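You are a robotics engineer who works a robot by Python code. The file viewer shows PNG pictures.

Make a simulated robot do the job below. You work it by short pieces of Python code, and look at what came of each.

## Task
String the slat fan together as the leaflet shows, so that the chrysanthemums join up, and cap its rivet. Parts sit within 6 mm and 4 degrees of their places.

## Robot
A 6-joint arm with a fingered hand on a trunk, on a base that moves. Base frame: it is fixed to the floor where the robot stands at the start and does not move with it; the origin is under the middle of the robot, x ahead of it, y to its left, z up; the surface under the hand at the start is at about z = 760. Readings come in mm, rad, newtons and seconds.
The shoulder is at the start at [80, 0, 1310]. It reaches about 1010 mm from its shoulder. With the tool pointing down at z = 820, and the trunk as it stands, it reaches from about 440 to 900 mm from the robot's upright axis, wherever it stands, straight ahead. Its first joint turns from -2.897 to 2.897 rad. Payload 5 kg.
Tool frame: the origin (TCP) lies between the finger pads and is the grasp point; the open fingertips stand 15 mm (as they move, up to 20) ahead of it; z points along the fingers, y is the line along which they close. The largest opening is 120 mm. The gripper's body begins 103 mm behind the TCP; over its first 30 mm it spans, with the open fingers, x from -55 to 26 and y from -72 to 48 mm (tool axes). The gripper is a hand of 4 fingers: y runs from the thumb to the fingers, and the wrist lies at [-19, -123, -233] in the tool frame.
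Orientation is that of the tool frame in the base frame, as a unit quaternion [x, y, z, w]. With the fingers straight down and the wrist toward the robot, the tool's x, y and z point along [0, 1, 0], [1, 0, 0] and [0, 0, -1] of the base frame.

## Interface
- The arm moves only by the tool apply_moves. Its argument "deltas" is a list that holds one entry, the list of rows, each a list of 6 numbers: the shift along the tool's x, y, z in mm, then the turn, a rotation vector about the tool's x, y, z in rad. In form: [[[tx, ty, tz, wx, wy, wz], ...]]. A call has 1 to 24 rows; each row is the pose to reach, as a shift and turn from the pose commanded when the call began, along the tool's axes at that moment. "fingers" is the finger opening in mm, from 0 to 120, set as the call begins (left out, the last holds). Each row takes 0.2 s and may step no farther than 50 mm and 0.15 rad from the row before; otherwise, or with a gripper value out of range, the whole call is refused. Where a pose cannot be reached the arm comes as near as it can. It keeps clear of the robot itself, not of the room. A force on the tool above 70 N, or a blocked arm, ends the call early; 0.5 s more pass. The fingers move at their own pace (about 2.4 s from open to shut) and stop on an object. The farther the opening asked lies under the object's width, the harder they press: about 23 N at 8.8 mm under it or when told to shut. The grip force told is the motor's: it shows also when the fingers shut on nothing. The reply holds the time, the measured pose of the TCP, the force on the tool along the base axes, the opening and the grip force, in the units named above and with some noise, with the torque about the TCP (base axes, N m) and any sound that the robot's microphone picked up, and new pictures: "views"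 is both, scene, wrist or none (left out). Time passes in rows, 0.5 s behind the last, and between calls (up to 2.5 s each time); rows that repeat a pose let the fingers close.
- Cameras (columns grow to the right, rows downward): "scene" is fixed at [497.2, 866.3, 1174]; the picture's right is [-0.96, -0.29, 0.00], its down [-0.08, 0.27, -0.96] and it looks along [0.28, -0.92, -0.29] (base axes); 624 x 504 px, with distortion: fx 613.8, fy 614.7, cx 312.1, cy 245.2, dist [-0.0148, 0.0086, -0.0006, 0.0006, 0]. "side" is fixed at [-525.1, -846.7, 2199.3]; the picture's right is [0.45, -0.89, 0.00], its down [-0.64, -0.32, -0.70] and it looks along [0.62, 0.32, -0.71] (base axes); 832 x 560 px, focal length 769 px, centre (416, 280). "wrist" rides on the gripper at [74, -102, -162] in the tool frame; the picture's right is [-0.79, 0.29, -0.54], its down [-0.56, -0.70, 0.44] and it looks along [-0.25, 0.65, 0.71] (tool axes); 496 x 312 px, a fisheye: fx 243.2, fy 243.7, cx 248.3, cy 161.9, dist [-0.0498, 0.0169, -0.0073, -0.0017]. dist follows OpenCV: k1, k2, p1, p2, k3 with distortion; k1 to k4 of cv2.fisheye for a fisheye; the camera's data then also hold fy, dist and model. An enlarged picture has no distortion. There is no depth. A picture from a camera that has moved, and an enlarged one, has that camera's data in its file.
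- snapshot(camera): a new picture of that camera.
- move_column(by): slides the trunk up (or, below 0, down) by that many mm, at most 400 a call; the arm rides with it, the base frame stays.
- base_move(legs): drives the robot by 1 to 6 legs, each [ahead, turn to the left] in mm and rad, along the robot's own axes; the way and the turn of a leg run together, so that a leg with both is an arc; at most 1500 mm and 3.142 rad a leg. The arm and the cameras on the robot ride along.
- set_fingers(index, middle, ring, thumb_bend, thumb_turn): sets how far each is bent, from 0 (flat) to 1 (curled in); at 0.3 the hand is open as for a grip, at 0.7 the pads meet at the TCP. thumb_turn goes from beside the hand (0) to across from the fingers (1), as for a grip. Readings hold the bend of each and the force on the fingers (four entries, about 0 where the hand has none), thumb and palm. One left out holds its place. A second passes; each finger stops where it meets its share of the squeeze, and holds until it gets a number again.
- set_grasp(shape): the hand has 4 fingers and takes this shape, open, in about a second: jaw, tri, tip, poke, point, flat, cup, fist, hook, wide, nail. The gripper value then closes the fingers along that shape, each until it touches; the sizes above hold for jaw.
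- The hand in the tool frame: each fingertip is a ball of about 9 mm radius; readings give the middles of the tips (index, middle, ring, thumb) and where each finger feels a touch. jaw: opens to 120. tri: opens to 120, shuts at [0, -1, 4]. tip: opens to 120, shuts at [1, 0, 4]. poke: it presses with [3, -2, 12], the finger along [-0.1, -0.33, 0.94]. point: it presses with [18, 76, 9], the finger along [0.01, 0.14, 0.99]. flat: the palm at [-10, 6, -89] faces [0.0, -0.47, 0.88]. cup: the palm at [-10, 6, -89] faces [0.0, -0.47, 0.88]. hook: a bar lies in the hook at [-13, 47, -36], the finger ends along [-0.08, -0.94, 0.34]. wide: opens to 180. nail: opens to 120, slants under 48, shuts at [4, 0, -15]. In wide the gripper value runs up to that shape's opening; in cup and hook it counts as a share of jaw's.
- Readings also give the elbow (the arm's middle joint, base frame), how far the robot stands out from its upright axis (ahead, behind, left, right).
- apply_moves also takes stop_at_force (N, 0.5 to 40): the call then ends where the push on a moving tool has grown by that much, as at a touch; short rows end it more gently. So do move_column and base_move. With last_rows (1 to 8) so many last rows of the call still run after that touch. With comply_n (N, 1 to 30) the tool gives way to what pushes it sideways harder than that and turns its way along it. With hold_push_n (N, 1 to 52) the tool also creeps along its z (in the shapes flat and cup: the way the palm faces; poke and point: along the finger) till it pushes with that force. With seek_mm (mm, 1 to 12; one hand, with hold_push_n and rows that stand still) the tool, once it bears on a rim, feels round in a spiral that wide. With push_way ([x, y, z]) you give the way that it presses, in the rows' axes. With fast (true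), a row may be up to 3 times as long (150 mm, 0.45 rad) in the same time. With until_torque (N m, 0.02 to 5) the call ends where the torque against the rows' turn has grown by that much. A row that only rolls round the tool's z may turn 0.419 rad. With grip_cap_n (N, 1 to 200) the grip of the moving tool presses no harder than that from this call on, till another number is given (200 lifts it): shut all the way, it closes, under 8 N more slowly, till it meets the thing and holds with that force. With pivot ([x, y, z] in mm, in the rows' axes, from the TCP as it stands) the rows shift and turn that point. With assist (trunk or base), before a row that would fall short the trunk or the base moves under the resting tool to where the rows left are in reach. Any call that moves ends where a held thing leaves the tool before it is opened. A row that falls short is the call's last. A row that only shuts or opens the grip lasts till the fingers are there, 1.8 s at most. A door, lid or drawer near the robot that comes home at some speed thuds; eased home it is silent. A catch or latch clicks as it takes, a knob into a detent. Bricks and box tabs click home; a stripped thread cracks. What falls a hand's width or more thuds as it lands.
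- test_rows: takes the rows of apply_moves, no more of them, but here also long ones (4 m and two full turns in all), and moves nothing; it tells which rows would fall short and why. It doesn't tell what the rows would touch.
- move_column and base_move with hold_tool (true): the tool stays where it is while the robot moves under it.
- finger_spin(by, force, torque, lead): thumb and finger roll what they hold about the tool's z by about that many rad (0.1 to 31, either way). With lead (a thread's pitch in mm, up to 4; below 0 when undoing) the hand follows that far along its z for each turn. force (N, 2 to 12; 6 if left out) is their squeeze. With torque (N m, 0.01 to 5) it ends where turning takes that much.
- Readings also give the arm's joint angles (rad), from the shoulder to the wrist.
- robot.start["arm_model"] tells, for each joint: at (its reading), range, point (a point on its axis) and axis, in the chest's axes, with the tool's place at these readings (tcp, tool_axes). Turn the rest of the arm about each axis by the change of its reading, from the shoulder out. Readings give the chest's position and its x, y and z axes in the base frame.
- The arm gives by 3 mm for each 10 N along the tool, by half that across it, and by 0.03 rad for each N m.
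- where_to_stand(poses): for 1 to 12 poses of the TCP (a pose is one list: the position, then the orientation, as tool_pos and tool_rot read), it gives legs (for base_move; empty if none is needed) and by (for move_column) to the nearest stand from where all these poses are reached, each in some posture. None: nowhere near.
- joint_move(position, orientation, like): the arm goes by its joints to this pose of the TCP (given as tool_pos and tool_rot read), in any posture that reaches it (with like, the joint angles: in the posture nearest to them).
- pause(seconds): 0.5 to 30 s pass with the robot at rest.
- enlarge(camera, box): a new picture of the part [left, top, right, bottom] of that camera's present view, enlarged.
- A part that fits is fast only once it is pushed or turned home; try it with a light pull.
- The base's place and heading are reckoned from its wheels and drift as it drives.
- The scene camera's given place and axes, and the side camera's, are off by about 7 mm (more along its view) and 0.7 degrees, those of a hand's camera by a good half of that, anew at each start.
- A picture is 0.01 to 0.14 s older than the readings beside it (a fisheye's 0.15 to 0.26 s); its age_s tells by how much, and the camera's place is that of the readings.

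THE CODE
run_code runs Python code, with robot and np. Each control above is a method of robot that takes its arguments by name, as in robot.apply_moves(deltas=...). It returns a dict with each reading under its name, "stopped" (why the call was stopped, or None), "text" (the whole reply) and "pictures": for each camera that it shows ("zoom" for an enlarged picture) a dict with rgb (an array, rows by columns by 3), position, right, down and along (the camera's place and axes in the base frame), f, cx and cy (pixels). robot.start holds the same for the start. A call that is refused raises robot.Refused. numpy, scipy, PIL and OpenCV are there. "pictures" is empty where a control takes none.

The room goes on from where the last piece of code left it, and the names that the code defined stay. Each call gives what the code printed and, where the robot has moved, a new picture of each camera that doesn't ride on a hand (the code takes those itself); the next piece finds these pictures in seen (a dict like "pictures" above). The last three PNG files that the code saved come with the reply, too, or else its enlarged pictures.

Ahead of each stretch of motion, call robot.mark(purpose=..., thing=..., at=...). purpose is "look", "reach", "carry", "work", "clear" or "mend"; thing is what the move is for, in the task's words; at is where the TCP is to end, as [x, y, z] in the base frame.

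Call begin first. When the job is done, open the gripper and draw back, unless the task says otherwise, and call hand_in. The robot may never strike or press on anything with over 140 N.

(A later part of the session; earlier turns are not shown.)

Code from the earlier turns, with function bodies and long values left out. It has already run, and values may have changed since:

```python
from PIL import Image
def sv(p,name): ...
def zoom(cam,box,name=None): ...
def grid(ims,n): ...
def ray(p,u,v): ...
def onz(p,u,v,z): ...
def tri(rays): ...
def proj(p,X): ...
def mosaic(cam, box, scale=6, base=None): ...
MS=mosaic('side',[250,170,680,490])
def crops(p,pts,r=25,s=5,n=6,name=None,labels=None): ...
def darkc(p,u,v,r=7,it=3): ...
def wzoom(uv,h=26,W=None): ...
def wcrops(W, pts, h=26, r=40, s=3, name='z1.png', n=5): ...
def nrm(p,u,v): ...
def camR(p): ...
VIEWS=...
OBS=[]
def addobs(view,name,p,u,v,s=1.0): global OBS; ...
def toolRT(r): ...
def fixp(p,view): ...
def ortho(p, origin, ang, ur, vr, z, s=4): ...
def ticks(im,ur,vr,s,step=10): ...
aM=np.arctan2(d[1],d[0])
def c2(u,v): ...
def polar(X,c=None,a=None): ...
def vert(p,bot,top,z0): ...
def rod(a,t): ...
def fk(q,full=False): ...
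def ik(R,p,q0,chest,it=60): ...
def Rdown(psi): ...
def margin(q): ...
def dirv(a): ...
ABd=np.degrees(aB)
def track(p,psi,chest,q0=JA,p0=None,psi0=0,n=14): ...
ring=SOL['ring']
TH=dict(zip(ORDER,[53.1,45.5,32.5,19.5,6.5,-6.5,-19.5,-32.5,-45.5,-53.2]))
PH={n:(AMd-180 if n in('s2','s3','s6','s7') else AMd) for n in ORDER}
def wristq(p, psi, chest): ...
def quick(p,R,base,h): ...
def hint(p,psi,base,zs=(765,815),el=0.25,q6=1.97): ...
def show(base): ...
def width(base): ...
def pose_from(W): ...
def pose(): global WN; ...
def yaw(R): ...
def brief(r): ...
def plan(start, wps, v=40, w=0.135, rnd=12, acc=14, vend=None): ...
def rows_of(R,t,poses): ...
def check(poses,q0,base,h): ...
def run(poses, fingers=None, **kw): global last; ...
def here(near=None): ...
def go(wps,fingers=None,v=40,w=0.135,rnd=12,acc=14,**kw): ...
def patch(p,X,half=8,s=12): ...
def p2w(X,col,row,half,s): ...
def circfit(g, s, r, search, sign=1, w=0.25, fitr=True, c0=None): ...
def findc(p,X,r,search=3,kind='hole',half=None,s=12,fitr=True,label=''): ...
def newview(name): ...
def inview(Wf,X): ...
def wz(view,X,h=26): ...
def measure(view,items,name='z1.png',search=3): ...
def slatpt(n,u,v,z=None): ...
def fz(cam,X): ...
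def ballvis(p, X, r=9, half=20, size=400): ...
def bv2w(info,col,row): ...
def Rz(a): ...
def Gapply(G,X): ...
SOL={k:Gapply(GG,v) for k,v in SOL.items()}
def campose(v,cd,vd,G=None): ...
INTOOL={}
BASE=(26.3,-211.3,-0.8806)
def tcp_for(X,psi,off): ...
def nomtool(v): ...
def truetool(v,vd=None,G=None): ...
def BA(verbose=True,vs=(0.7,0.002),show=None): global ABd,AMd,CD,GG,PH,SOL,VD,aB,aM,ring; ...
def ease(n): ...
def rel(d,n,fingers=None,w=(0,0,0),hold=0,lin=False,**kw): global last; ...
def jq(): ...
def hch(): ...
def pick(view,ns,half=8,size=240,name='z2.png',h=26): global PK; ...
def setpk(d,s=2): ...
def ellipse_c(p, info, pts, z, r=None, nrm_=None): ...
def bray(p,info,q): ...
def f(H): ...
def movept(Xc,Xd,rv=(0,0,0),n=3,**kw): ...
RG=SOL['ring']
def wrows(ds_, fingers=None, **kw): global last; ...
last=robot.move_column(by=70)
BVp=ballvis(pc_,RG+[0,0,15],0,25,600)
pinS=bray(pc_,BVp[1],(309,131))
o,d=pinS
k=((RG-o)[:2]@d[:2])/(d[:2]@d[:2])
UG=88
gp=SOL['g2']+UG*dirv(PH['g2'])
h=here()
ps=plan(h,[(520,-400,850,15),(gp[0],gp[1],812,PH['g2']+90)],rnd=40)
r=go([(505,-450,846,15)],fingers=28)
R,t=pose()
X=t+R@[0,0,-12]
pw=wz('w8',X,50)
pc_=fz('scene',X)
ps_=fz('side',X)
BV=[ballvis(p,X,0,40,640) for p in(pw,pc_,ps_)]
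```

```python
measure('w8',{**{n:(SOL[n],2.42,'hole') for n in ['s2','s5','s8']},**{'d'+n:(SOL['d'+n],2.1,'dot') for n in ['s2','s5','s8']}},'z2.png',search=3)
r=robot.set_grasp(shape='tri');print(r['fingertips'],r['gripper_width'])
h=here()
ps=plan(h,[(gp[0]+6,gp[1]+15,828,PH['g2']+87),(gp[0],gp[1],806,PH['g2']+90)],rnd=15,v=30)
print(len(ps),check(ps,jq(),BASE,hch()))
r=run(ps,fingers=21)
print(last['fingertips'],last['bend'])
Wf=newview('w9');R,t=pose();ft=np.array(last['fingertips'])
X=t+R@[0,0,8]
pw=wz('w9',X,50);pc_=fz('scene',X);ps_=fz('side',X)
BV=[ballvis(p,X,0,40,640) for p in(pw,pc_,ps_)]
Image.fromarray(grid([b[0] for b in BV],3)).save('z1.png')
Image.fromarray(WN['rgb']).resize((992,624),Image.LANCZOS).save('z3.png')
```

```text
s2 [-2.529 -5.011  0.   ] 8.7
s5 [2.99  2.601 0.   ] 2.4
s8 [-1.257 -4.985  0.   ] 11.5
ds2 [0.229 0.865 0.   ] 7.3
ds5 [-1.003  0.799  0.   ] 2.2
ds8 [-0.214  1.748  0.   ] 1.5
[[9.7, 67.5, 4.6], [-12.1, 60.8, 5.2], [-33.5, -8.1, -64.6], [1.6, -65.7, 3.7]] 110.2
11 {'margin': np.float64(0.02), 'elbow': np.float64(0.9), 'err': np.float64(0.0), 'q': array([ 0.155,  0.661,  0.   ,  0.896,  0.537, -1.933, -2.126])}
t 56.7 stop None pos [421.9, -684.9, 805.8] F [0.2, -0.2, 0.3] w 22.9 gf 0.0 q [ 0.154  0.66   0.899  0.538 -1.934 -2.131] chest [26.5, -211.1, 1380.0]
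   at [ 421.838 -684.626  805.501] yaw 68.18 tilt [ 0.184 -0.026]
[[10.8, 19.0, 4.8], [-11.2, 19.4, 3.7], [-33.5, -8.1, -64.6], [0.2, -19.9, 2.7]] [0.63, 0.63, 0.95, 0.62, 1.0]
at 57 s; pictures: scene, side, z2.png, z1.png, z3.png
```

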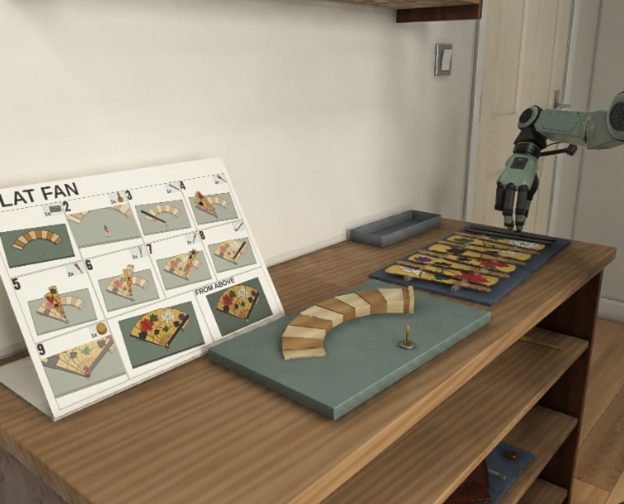

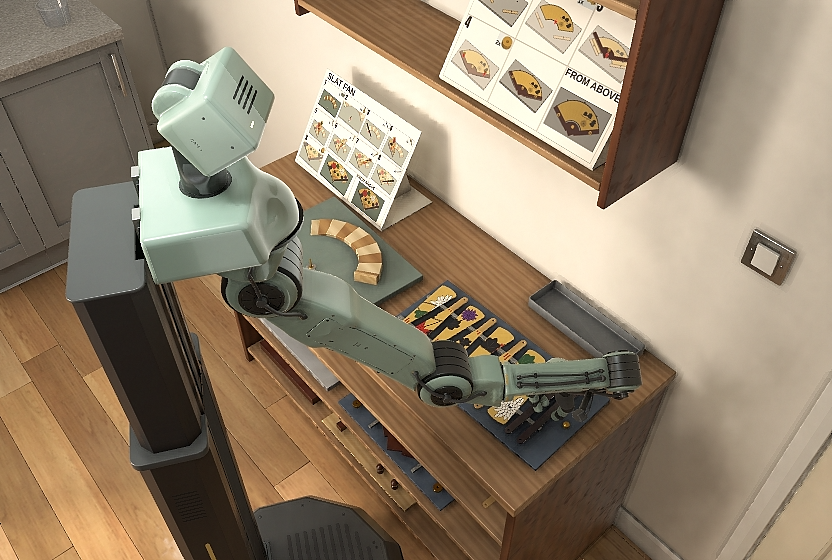

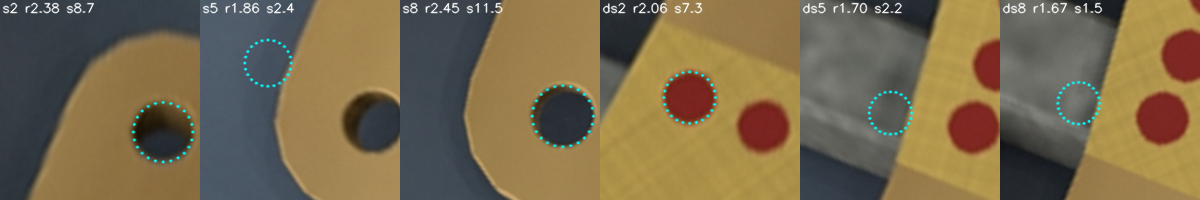

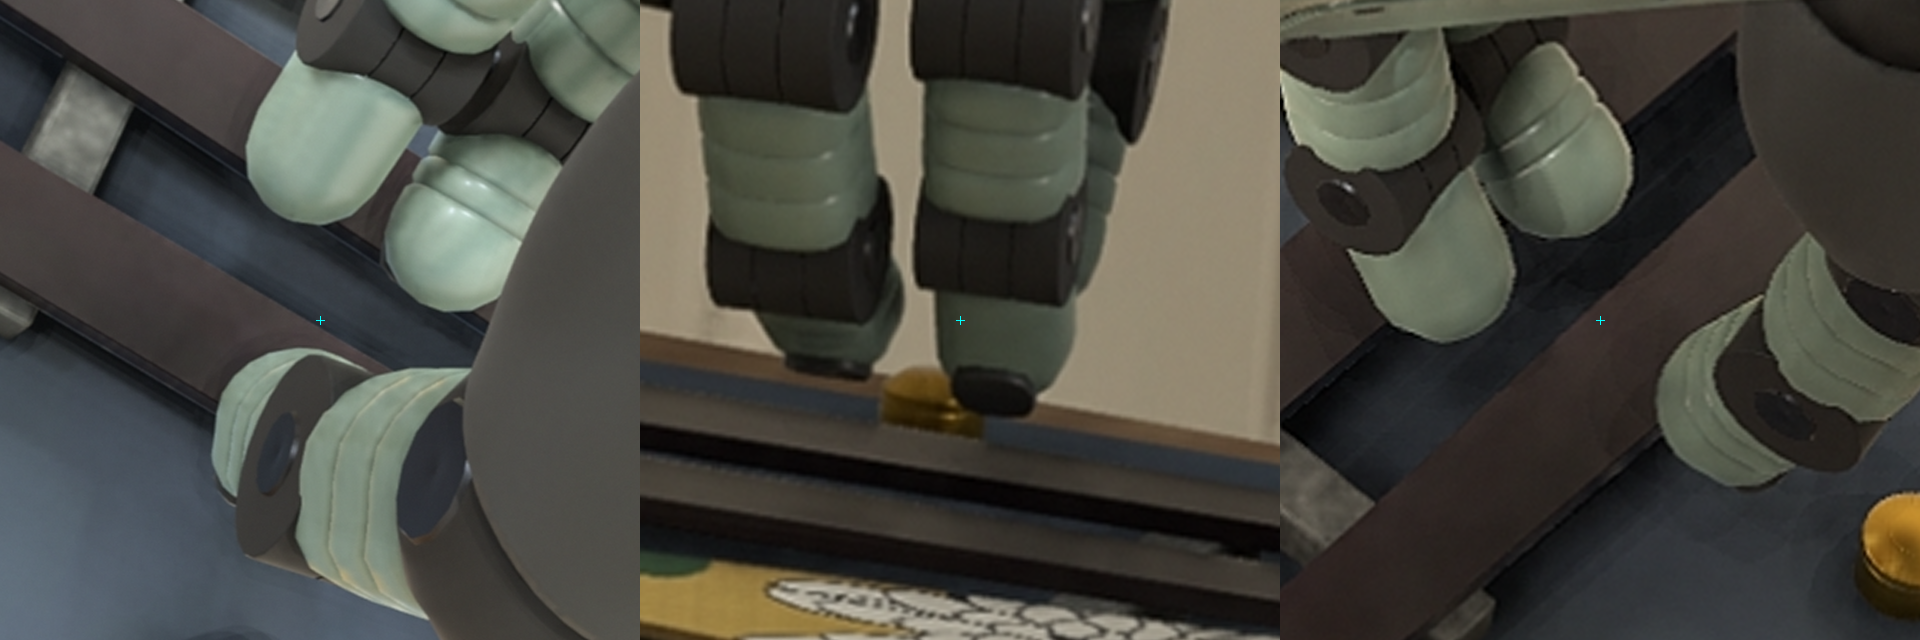

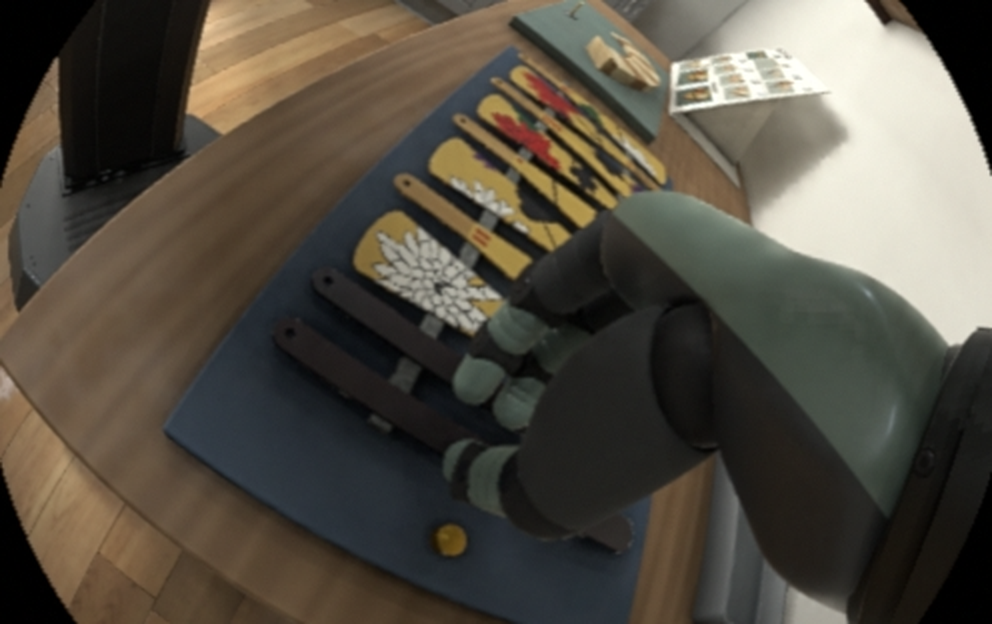

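```python
OBS=[o for o in OBS if o[0]!='w8']
for v in ['w6','w7','w8']: VIEWS.pop(v,None);VD.pop(v,None)
measure('w9',{'g1':(SOL['g1'],2.42,'dark'),'g2':(SOL['g2'],2.42,'dark'),'s4':(SOL['s4'],2.42,'hole'),'s1':(SOL['s1'],2.42,'hole')},'z2.png',search=6)
for n,i,obs in [('idx9',0,[(0,320,152),(1,365,338),(2,168,272)]),('mid9',1,[(0,452,246),(1,190,305),(2,283,168)]),('thb9',3,[(2,452,410)])]:
    INTOOL[n]=('w9',ft[i],0.8)
    for c,u,v in obs:
        p=(pw,pc_,ps_)[c];addobs(('w9','scene','side')[c],n,p,*proj(p,bv2w(BV[c][1],u,v))[0],s=(3,2.5,1.5)[c])
BA(show=['g1','g2','s4','ring','idx9','mid9','thb9','mNR'])
Rt,tt=truetool('w9');print(tt-t)
def inslat(n,X): d=X-SOL[n];return np.array([d@dirv(PH[n]),d@dirv(PH[n]-90),d[2]])
for n in['idx9','mid9','thb9']: print(n,Rt.T@(SOL[n]-tt),inslat('g2',SOL[n]))
print(inslat('g2',SOL['g1']))
im=ortho(fixp(MS,'side'),SOL['g2'],aM,(50,130),(-50,25),SOL['g2'][2],10)
Image.fromarray(ticks(im,(50,130),(-50,25),10,5)).save('z1.png')
```

```text
g1 [ 0.501 -0.871  0.   ] 7.5
g2 [ 0.861 -0.68   0.   ] 6.5
s4 [-0.236 -1.363  0.   ] 10.1
s1 [-1.184 -1.717  0.   ] 9.5
cost 40.43609777655386 G [-6.221 -0.425 -0.039] aM,aB -21.921551094207544 -27.168046192994733
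scene [ -8.174  -2.199 -12.219] [ 0.206 -0.503 -0.173]
side [ 1.726  0.029 -8.822] [-0.324 -0.223  0.205]
wrist [ 4.239 -2.281  4.848] [-0.195  0.242 -0.295]
w3 [-0.181 -0.631 -1.203] [0.77  0.908 1.402]
w4 [ 0.114  0.511 -0.315] [-0.52   0.099  0.98 ]
w5 [-0.133 -0.174  0.748] [-3.05  -1.38   0.595]
w9 [-0.297 -0.328  0.49 ] [ 1.842  0.583 -5.369]
g1 [ 352.927 -620.255  780.319] [0.485 0.515 0.568]
g2 [ 340.266 -651.74   780.321] [0.498 0.514 0.57 ]
s4 [ 386.904 -535.855  778.773] [0.477 0.519 0.549]
ring [610.19   19.857 783.667] [0.837 0.854 0.646]
idx9 [ 419.089 -664.103  801.458] [0.654 0.66  0.72 ]
mid9 [ 439.635 -672.559  801.922] [0.643 0.64  0.724]
thb9 [ 413.449 -704.183  802.791] [0.836 0.682 0.901]
mNR [ 293.448 -702.955  767.721] [0.772 0.869 0.66 ]
[-0.029 -0.609  0.552]
idx9 [10.487 18.542  4.616] [ 77.739 -17.958  21.137]
mid9 [-11.731  18.448   4.195] [ 99.956 -17.784  21.601]
thb9 [  0.614 -20.708   3.214] [87.47  21.329 22.469]
[ -0.009 -33.935  -0.002]
at 57 s; pictures: z2.png, z1.png
```

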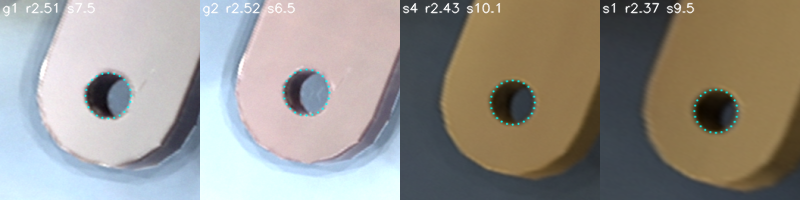

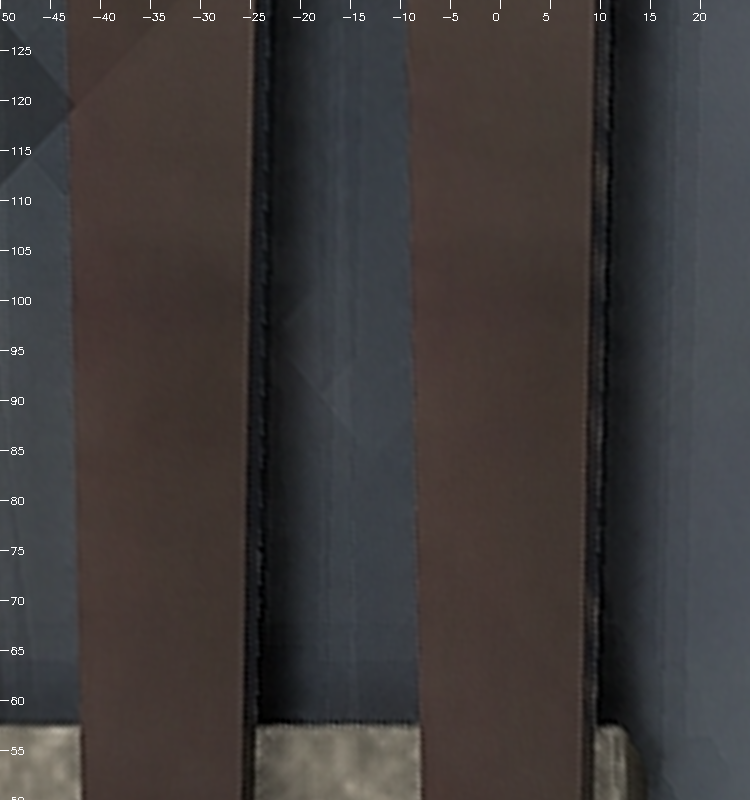

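```python
d=1.1*dirv(PH['g2']-90)
r=wrows([d*.7+[0,0,-4],d+[0,0,-9],d+[0,0,-14],d+[0,0,-18],d+[0,0,-21],d+[0,0,-22.7]],stop_at_force=4)
print(last['fingertips'],last.get('touch'))
R,t=pose();X=t+R@[0,0,5]
pw=wz('w9',X,50);pc_=fz('scene',X);ps_=fz('side',X)
BV=[ballvis(p,X,0,40,640) for p in(pw,pc_,ps_)]
Image.fromarray(grid([b[0] for b in BV],3)).save('z1.png')
```

```text
t 58.5 stop stopped in row 6: the force on the tool changed by as much as was asked; the commanded pose now lies on the row's line, as far along as the tool got pos [421.1, -685.3, 788.3] F [-0.1, 0.3, -0.8] w 22.4 gf 0.1 q [ 0.157  0.672  0.822  0.525 -1.88  -2.166] chest [26.4, -210.9, 1379.9]
   at [ 419.295 -685.635  787.769] moved [ -2.543  -1.009 -17.732] yaw 68.13 tilt [0.144 0.009] None [0.1, 0.4, 0.0, 0.0, 0.0, 0.0]
[[11.4, 19.7, 4.4], [-11.1, 19.5, 4.7], [-33.5, -8.1, -64.6], [0.2, -19.9, 2.7]] [None, [-10.9, 30.6, 7.7], None, None]
at 59 s; pictures: scene, side, z1.png
```

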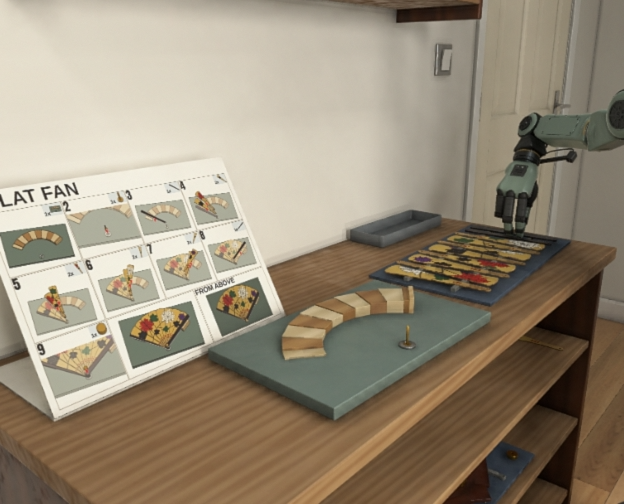

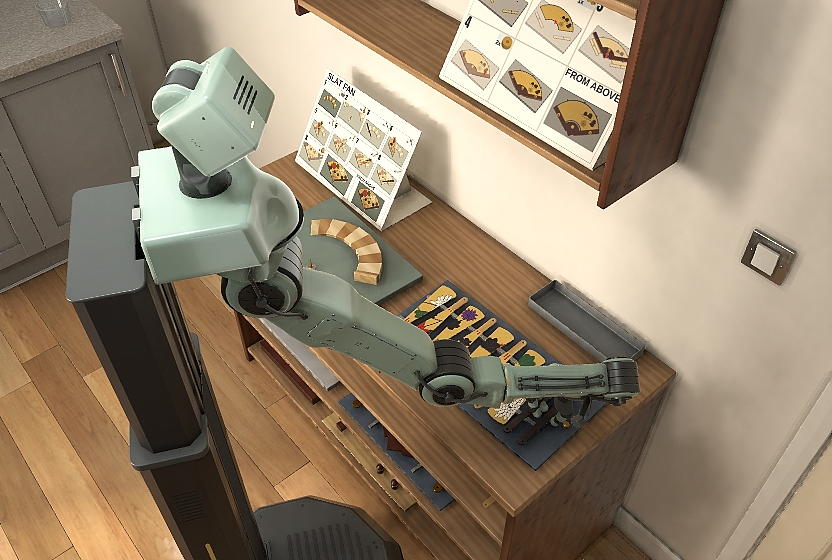

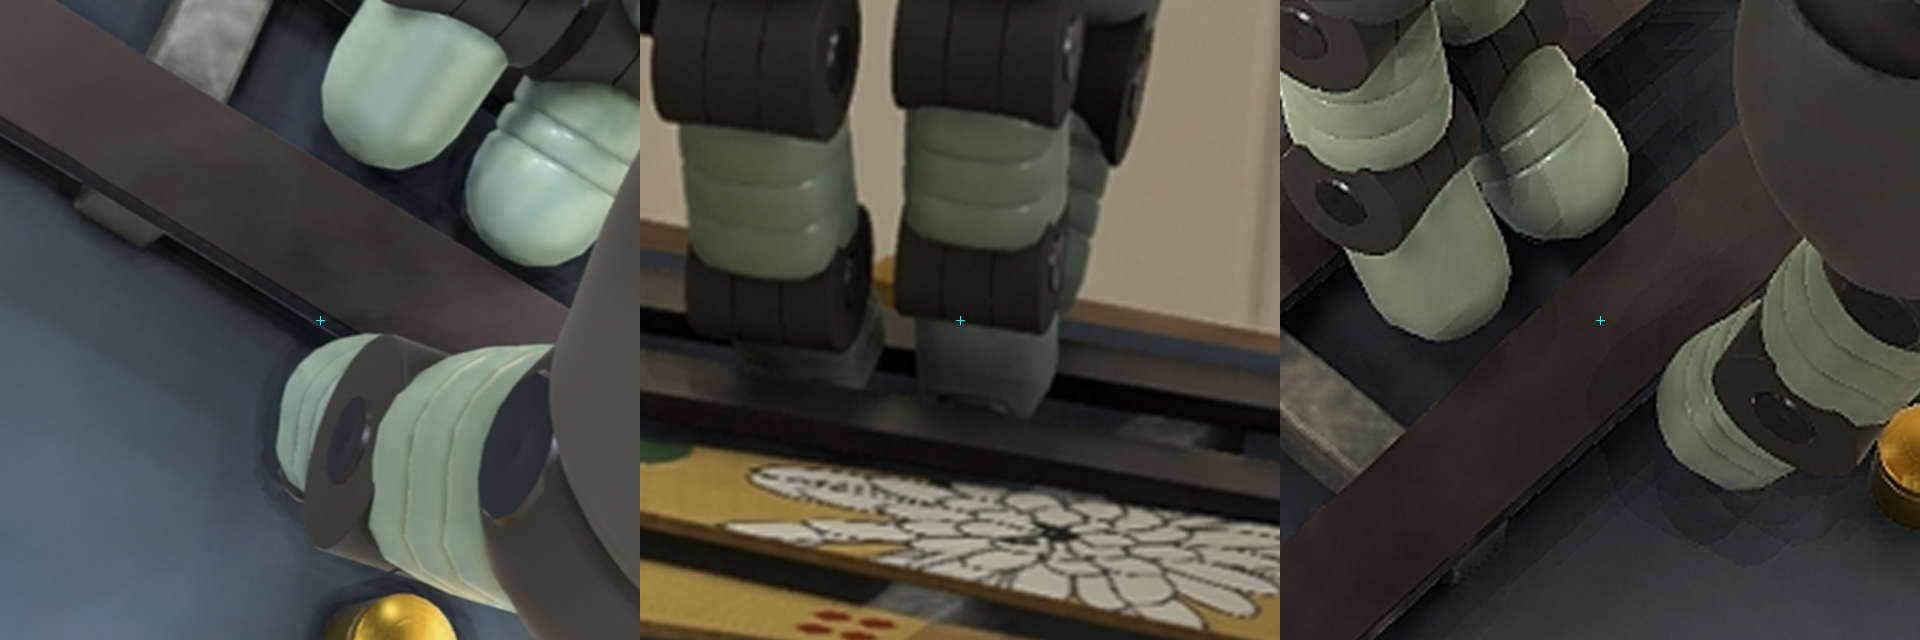

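```python
for n,obs in [('idx',[(0,394,97),(1,347,370),(2,163,272)]),('mid',[(0,535,200),(2,280,171)]),('thb',[(2,452,412),(0,350,425)])]:
    Y,e=tri([bray((pw,pc_,ps_)[c],BV[c][1],(u,v)) for c,u,v in obs]);print(n,inslat('g2',Y),e)
p=fz('side',slatpt('g2',20,-10));vs=[]
for n in['g1','g2']:
    Y,vis,s_=findc(p,SOL[n],2.42,3,'dark');print(n,inslat(n,Y));vs.append(vis)
p=fz('side',slatpt('g2',100,-10))
im=ortho(p,SOL['g2'],aM,(-15,220),(-60,40),SOL['g2'][2],5);im=np.clip(im*1.6,0,255).astype(np.uint8)
Image.fromarray(ticks(im,(-15,220),(-60,40),5,10)).save('z1.png')
```

```text
idx [ 77.426 -21.369   5.677] [np.float64(8.254028545155144), np.float64(3.9942601423256785), np.float64(5.683575528100649)]
mid [ 90.917 -10.419  26.544] [np.float64(5.6480413064695725), np.float64(5.64804130646957)]
thb [89.574 19.09   6.003] [np.float64(5.290970381643656), np.float64(5.290970381643639)]
g1 [ 0.214 -3.821  0.   ]
g2 [0.369 3.867 0.   ]
at 59 s; pictures: z1.png
```

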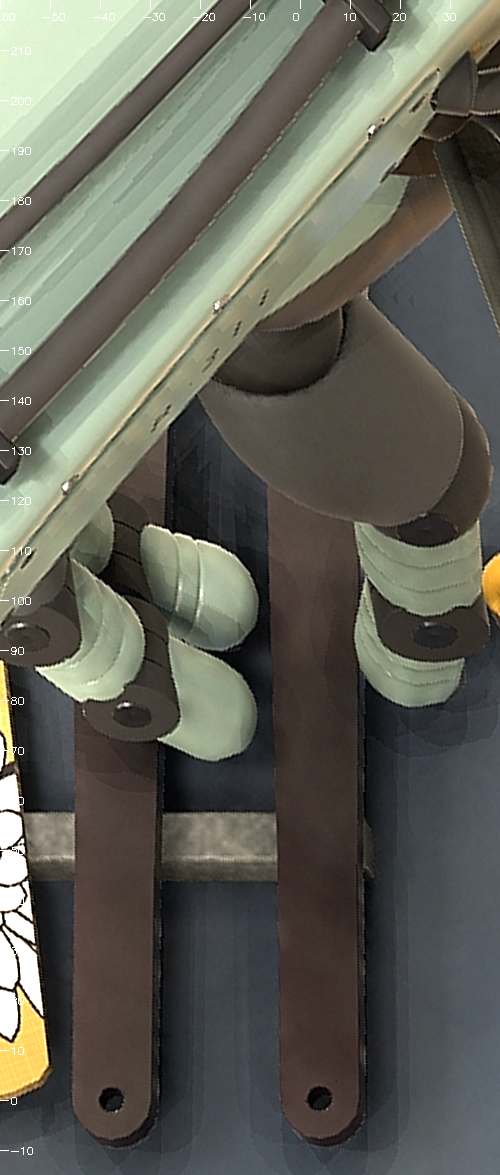

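```python
d=1.0*dirv(PH['g2']-90)
r=wrows([d+[0,0,-1.5],d+[0,0,-3.3],d+[0,0,-5]],stop_at_force=4)
print(last['fingertips'],last.get('touch'))
def look3(view,off=(0,0,5),half=40,size=640,name='z1.png',like=None,h=50):
    global pw,pc_,ps_,BV
    newview(view)
    if like: VD[view]=VD[like].copy()
    R,t=pose_from(WN);X=t+R@np.array(off,float)
    pw=wz(view,X,h);pc_=fz('scene',X);ps_=fz('side',X)
    BV=[ballvis(p,X,0,half,size) for p in(pw,pc_,ps_)]
    Image.fromarray(grid([b[0] for b in BV],3)).save(name)
def dropview(v):
    global OBS
    OBS=[o for o in OBS if o[0]!=v];VIEWS.pop(v,None);VD.pop(v,None)
look3('tmp',like='w9')
```

```text
t 59.8 stop stopped in row 3: the force on the tool changed by as much as was asked; the commanded pose now lies on the row's line, as far along as the tool got pos [420.8, -686.5, 784.2] F [-0.2, 0.1, 0.5] w 23.1 gf 0.0 q [ 0.159  0.677  0.805  0.524 -1.869 -2.175] chest [26.8, -213.0, 1379.1]
   at [ 419.825 -685.766  786.16 ] moved [ 0.531 -0.131 -1.609] yaw 68.18 tilt [0.177 0.034] None [0.0, 0.6, 0.0, 0.0, 0.0, 0.1]
[[11.4, 19.7, 4.4], [-11.1, 19.5, 4.7], [-33.5, -8.1, -64.6], [0.2, -19.9, 2.7]] [None, [-10.6, 34.1, 6.2], None, None]
at 60 s; pictures: scene, side, z1.png
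```

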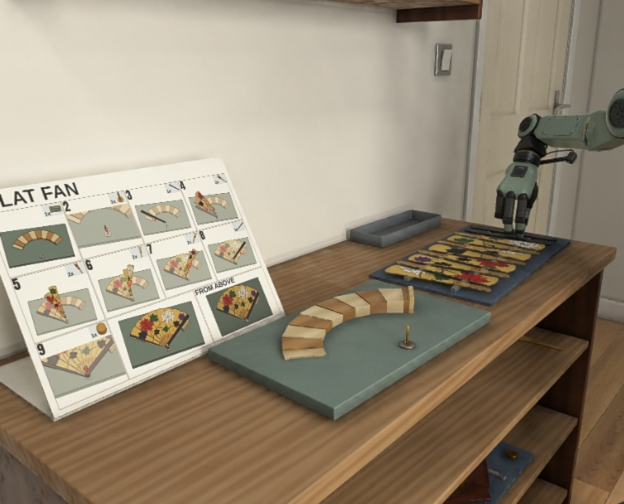

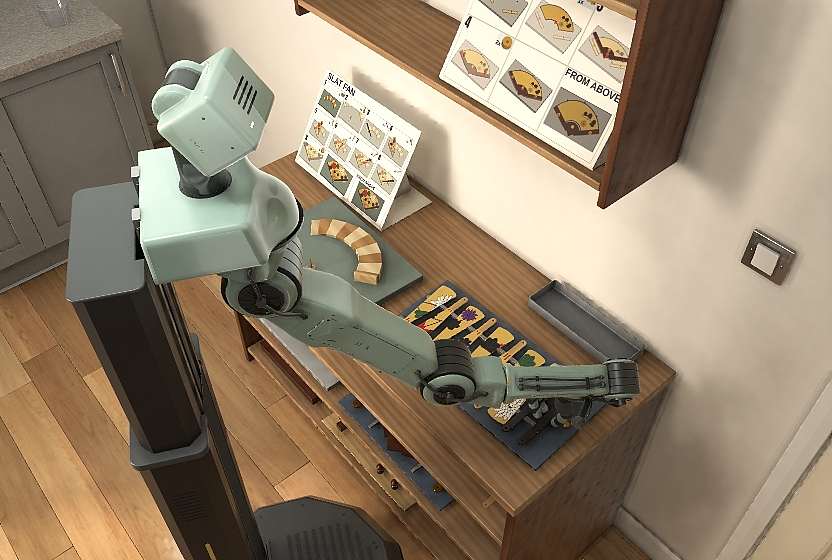

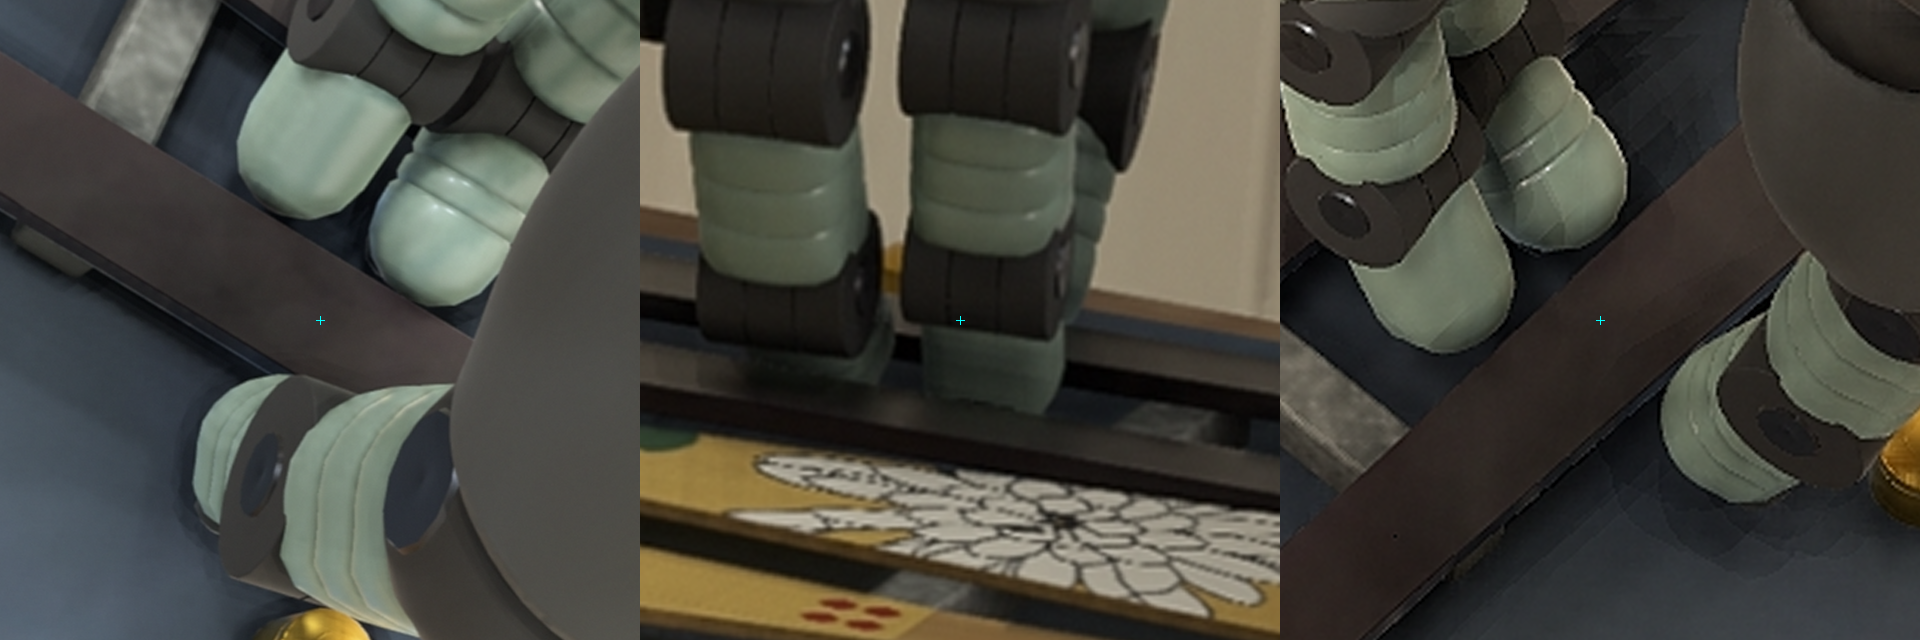

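```python
d=dirv(PH['g2']-90)
r=wrows([2*d,3.2*d+[0,0,-1],3.5*d+[0,0,-2.2],3.5*d+[0,0,-3.0]],stop_at_force=7)
print(last['fingertips'],last.get('touch'))
look3('tmp',like='w9')
def g_holes(ns):
    for n in ns:
        p=fz('side',SOL[n]);Y,vis,s_=findc(p,SOL[n],2.42,9,'dark' if n[0]=='g' else 'hole');print(n,inslat(n,Y),round(s_,1))
g_holes(['g1','g2'])
```

```text
t 61.0 stop None pos [418.1, -690.1, 782.5] F [0.4, 0.6, 0.4] w 22.6 gf 0.1 q [ 0.162  0.688  0.778  0.518 -1.859 -2.185] chest [27.0, -213.1, 1379.2]
   at [ 418.85  -689.529  783.941] moved [-0.975 -3.763 -2.219] yaw 68.12 tilt [0.125 0.017] None [0.0, 0.1, 0.1, 0.1, 0.5, 0.0]
[[11.4, 19.7, 4.4], [-11.3, 18.8, 5.0], [-33.5, -8.1, -64.6], [0.2, -19.9, 2.7]] [None, None, None, [6.0, -24.5, 15.1]]
g1 [ 0.145 -8.15   0.   ] 7.5
g2 [0.375 8.313 0.   ] 7.3
at 61 s; pictures: scene, side, z1.png
```

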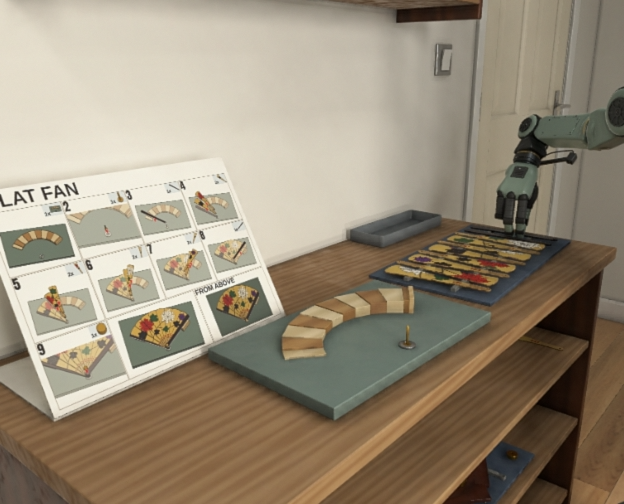

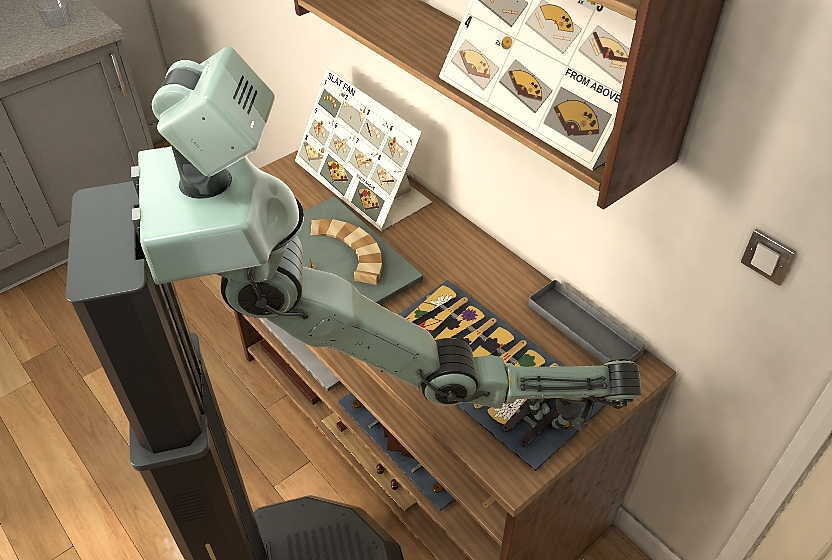

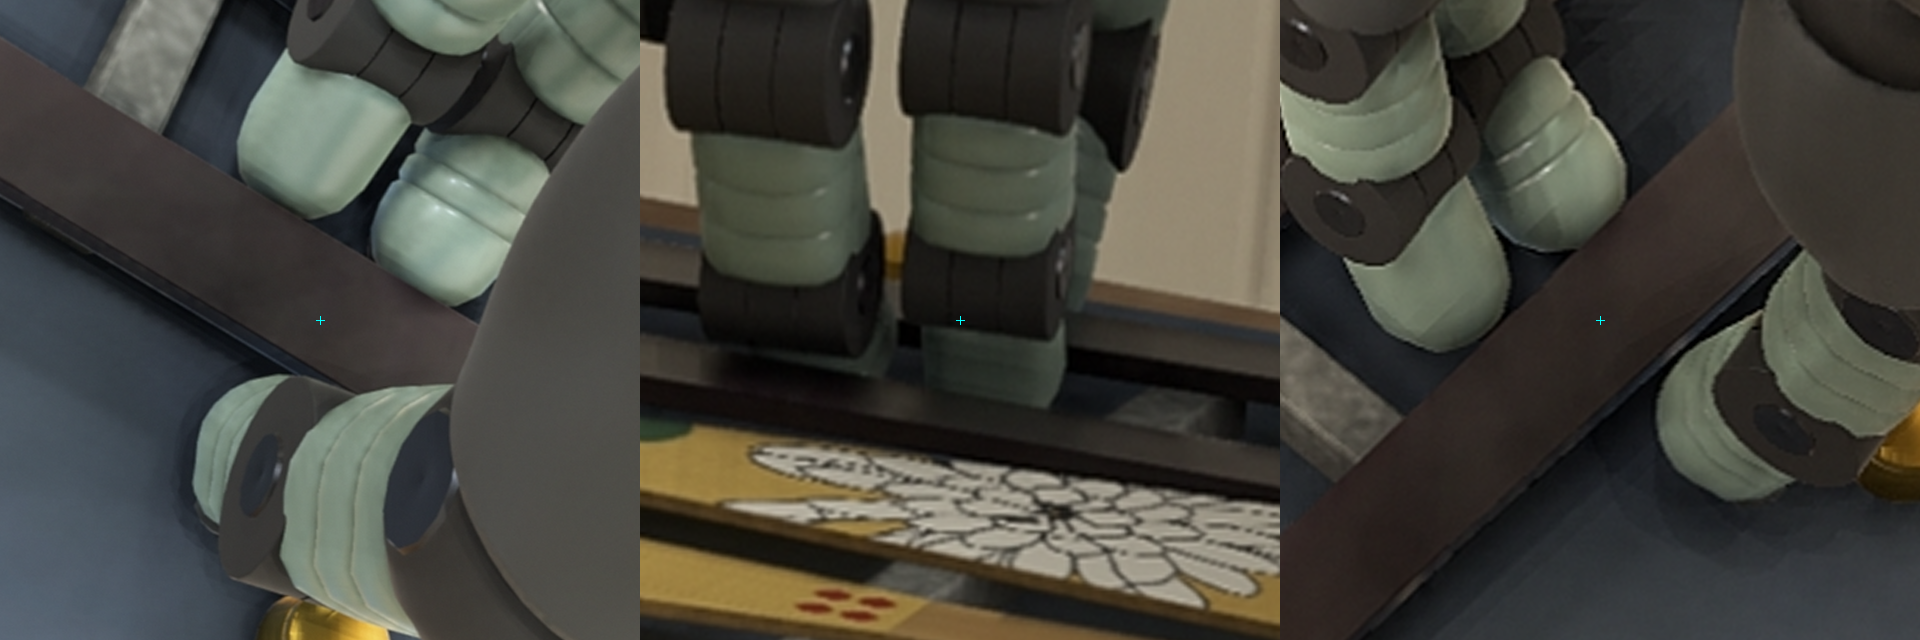

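```python
r=wrows([(0,0,0.3)]*5,fingers=0,grip_cap_n=10)
print(last['fingertips'],last.get('touch'))
look3('tmp',like='w9')
```

```text
t 62.8 stop None pos [417.9, -690.1, 782.3] F [0.2, -0.9, 2.1] w 14.3 gf 10.0 q [ 0.161  0.688  0.78   0.517 -1.859 -2.185] chest [26.9, -213.0, 1379.2]
   at [ 418.843 -689.409  783.795] moved [-0.006  0.12  -0.146] yaw 68.13 tilt [ 0.091 -0.053] [0.0, -0.49, 1.92] [4.2, 5.0, 0.1, 0.1, 11.0, 0.0]
[[10.6, 14.2, 4.1], [-10.6, 14.5, 4.9], [-33.3, -7.3, -74.3], [0.0, -18.3, 2.9]] [[11.1, 7.8, 4.1], [-10.5, 7.0, 4.7], None, [0.9, -11.5, 4.8]]
at 63 s; pictures: scene, side, z1.png
```

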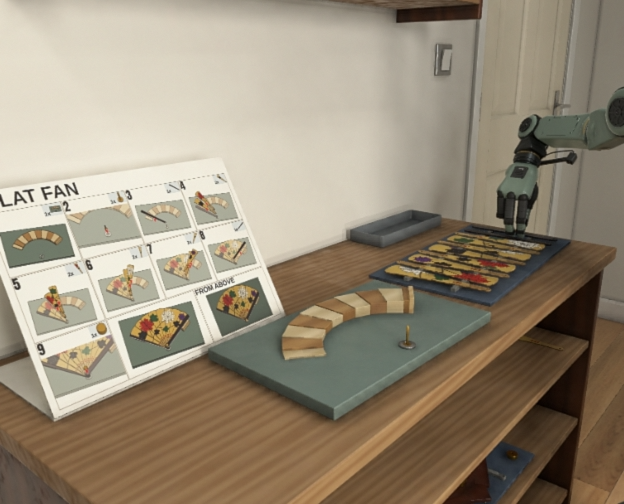

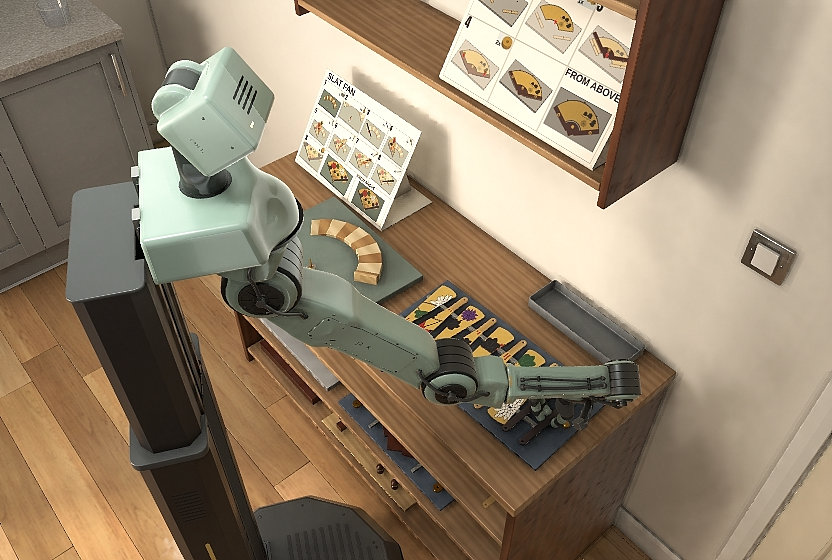

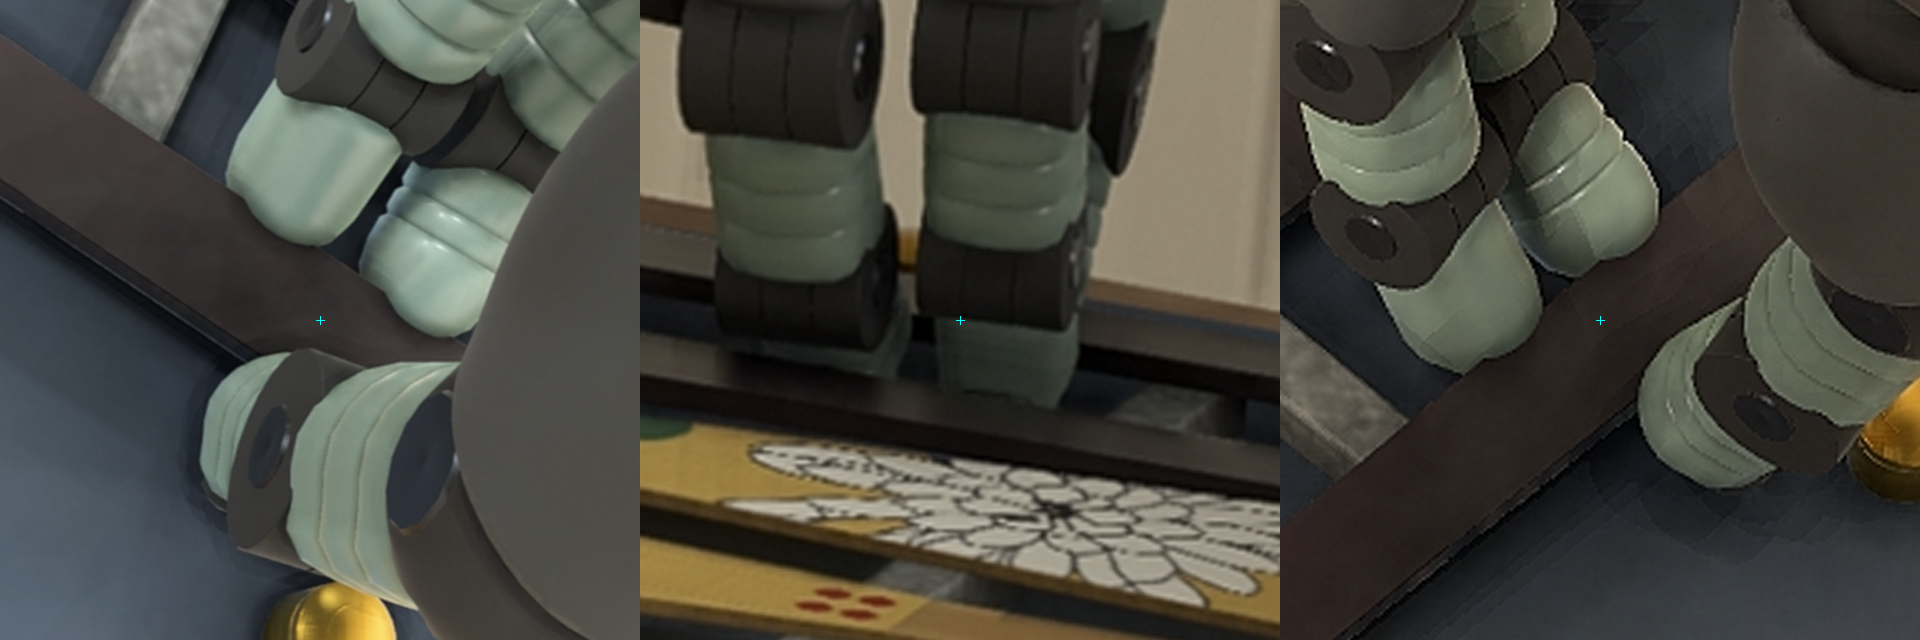

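```python
def qk(p,h):
    s=quick(np.array(p[:3]),Rdown(p[3]),BASE,h);return (np.nan,np.nan) if s is None else np.round(s,2)
def target(n,hole_tool,z,dth=0):
    psi=ABd+TH[n]+90+dth
    return tcp_for(np.r_[SOL['ring'][:2],z],psi,hole_tool)
g=target('g1',[86,-2,3],826);print(g)
for h in [1100,1130,1160,1190,1220]: print(h,qk(g,h),qk(g-[0,0,35,0],h))
h0=here();print(h0)
for s in np.linspace(0,1,9):
    p=h0+(g-h0)*s
    print(p.round(),[ (z,tuple(qk(np.r_[p[:2],z,p[3]],1380))) for z in (830,900,970,1040)])
```

```text
[686.656  59.263 829.    115.932]
1100 [0.58 1.95] [0.56 1.9 ]
1130 [0.56 1.9 ] [0.52 1.85]
1160 [0.53 1.86] [0.47 1.79]
1190 [0.48 1.8 ] [0.39 1.73]
1220 [0.41 1.74] [0.28 1.65]
[ 418.843 -689.409  783.795   68.126]
[ 419. -689.  784.   68.] [(830, (np.float64(0.75), np.float64(2.0))), (900, (np.float64(0.94), np.float64(2.16))), (970, (np.float64(1.07), np.float64(2.3))), (1040, (np.float64(1.15), np.float64(2.41)))]
[ 452. -596.  789.   74.] [(830, (np.float64(1.03), np.float64(2.07))), (900, (np.float64(1.18), np.float64(2.22))), (970, (np.float64(1.3), np.float64(2.35))), (1040, (np.float64(1.37), np.float64(2.46)))]
[ 486. -502.  795.   80.] [(830, (np.float64(1.18), np.float64(2.08))), (900, (np.float64(1.33), np.float64(2.22))), (970, (np.float64(1.44), np.float64(2.35))), (1040, (np.float64(1.51), np.float64(2.46)))]
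[ 519. -409.  801.   86.] [(830, (np.float64(1.25), np.float64(2.04))), (900, (np.float64(1.39), np.float64(2.19))), (970, (np.float64(1.5), np.float64(2.32))), (1040, (np.float64(1.57), np.float64(2.42)))]
[ 553. -315.  806.   92.] [(830, (np.float64(1.23), np.float64(1.98))), (900, (np.float64(1.38), np.float64(2.13))), (970, (np.float64(1.49), np.float64(2.25))), (1040, (np.float64(1.56), np.float64(2.36)))]
[ 586. -221.  812.   98.] [(830, (np.float64(1.13), np.float64(1.9))), (900, (np.float64(1.29), np.float64(2.04))), (970, (np.float64(1.39), np.float64(2.17))), (1040, (np.float64(1.47), np.float64(2.28)))]
[ 620. -128.  818.  104.] [(830, (np.float64(0.93), np.float64(1.79))), (900, (np.float64(1.1), np.float64(1.94))), (970, (np.float64(1.22), np.float64(2.07))), (1040, (np.float64(1.29), np.float64(2.18)))]
[653. -34. 823. 110.] [(830, (np.float64(0.56), np.float64(1.63))), (900, (np.float64(0.78), np.float64(1.8))), (970, (np.float64(0.92), np.float64(1.94))), (1040, (np.float64(1.01), np.float64(2.05)))]
[687.  59. 829. 116.] [(830, (nan, nan)), (900, (nan, nan)), (970, (np.float64(0.34), np.float64(1.69))), (1040, (np.float64(0.52), np.float64(1.84)))]
at 63 s; pictures: none, as the robot has not moved
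```

```python
print('tray',[onz(fixp(MS,'side'),2*u,2*v,800) for u,v in[(838,383),(913,331),(1105,590),(1183,527)]])
g=target('g1',[86,-2,3],826)
wps=[(h0[0]+2,h0[1],809,h0[3]),(585,-470,815,80),(650,-220,865,96),(g[0],g[1],g[2]+200,g[3])]
ps=plan(h0,wps,rnd=14,v=38)
ps=np.vstack([[h0+[0,0,4,0]],ps]) if ps[0][2]-h0[2]>6 else ps
print(len(ps),check(ps,jq(),BASE,1380));print(ps[:5])
print(np.array([qk(p,1380) for p in ps]).T)
```

```text
tray [array([ 725.293, -539.585,  800.   ]), array([ 808.37 , -578.039,  800.   ]), array([ 604.44 , -794.412,  800.   ]), array([ 690.338, -834.429,  800.   ])]
27 {'margin': np.float64(0.06), 'elbow': np.float64(0.71), 'err': np.float64(0.0001), 'q': array([-1.207,  1.087,  0.   ,  0.706,  0.665, -1.823, -1.536])}
[[ 418.843 -689.409  787.795   68.126]
 [ 419.669 -689.378  793.904   68.128]
 [ 428.844 -678.707  809.215   68.705]
 [ 450.37  -649.944  810.079   70.262]
 [ 472.611 -620.217  810.892   71.871]]
[[0.59 0.62 0.7  0.77 0.82 0.86 0.88 0.88 0.87 0.86 0.9  0.94 0.97 0.98 0.98 0.97 0.94 0.95 0.95 0.94 0.91 0.87 0.81 0.73 0.63 0.54 0.5 ]
 [1.87 1.89 1.94 1.95 1.95 1.95 1.93 1.91 1.89 1.87 1.88 1.88 1.89 1.89 1.88 1.87 1.86 1.87 1.89 1.9  1.9  1.9  1.9  1.88 1.86 1.84 1.82]]
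at 63 s; pictures: none, as the robot has not moved
```

```python
robot.mark(purpose='carry',thing='first guard',at=[float(g[0]),float(g[1]),797.])
r=run(ps);print(last['fingertips'],last.get('touch'),last['finger forces'])
if not last['stopped']:
    last=robot.move_column(by=-190);brief(last);print(last['fingertips'],last.get('touch'),last['finger forces'])
dropview('tmp')
look3('w10',off=(86,-2,12),half=40)
Image.fromarray(WN['rgb']).resize((992,624),Image.LANCZOS).save('z2.png')
```

```text
t 69.2 stop None pos [685.4, 58.3, 1026.9] F [0.3, -0.5, -0.4] w 12.9 gf 10.0 q [-1.208  1.084  0.707  0.667 -1.829 -1.534] chest [26.8, -211.0, 1379.7]
   at [ 684.407   59.281 1027.529] yaw 115.99 tilt [-0.35  -0.059]
[[11.5, 15.4, 4.8], [-12.0, 14.2, 5.7], [-33.6, -5.6, -76.8], [-0.2, -17.7, 3.2]] [[12.3, 8.1, 4.9], [-11.5, 7.2, 4.4], None, [0.2, -10.7, 5.0]] [3.5, 5.1, 0.1, 0.0, 8.4, 0.1]
t 71.8 stop None pos [685.9, 58.7, 839.6] F [0.6, -0.1, 0.0] w 11.1 gf 10.1 q [-1.206  1.082  0.71   0.668 -1.827 -1.534] chest [27.1, -211.8, 1190.0]
[[10.4, 13.9, 4.4], [-12.0, 14.2, 5.7], [-33.6, -5.6, -76.8], [-0.6, -18.3, 3.6]] [[11.0, 7.4, 4.4], [-11.5, 6.8, 5.1], None, [-0.8, -11.1, 5.5]] [3.9, 4.8, 0.1, 0.0, 8.6, 0.0]
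at 72 s; pictures: scene, side, z1.png, z2.png
```

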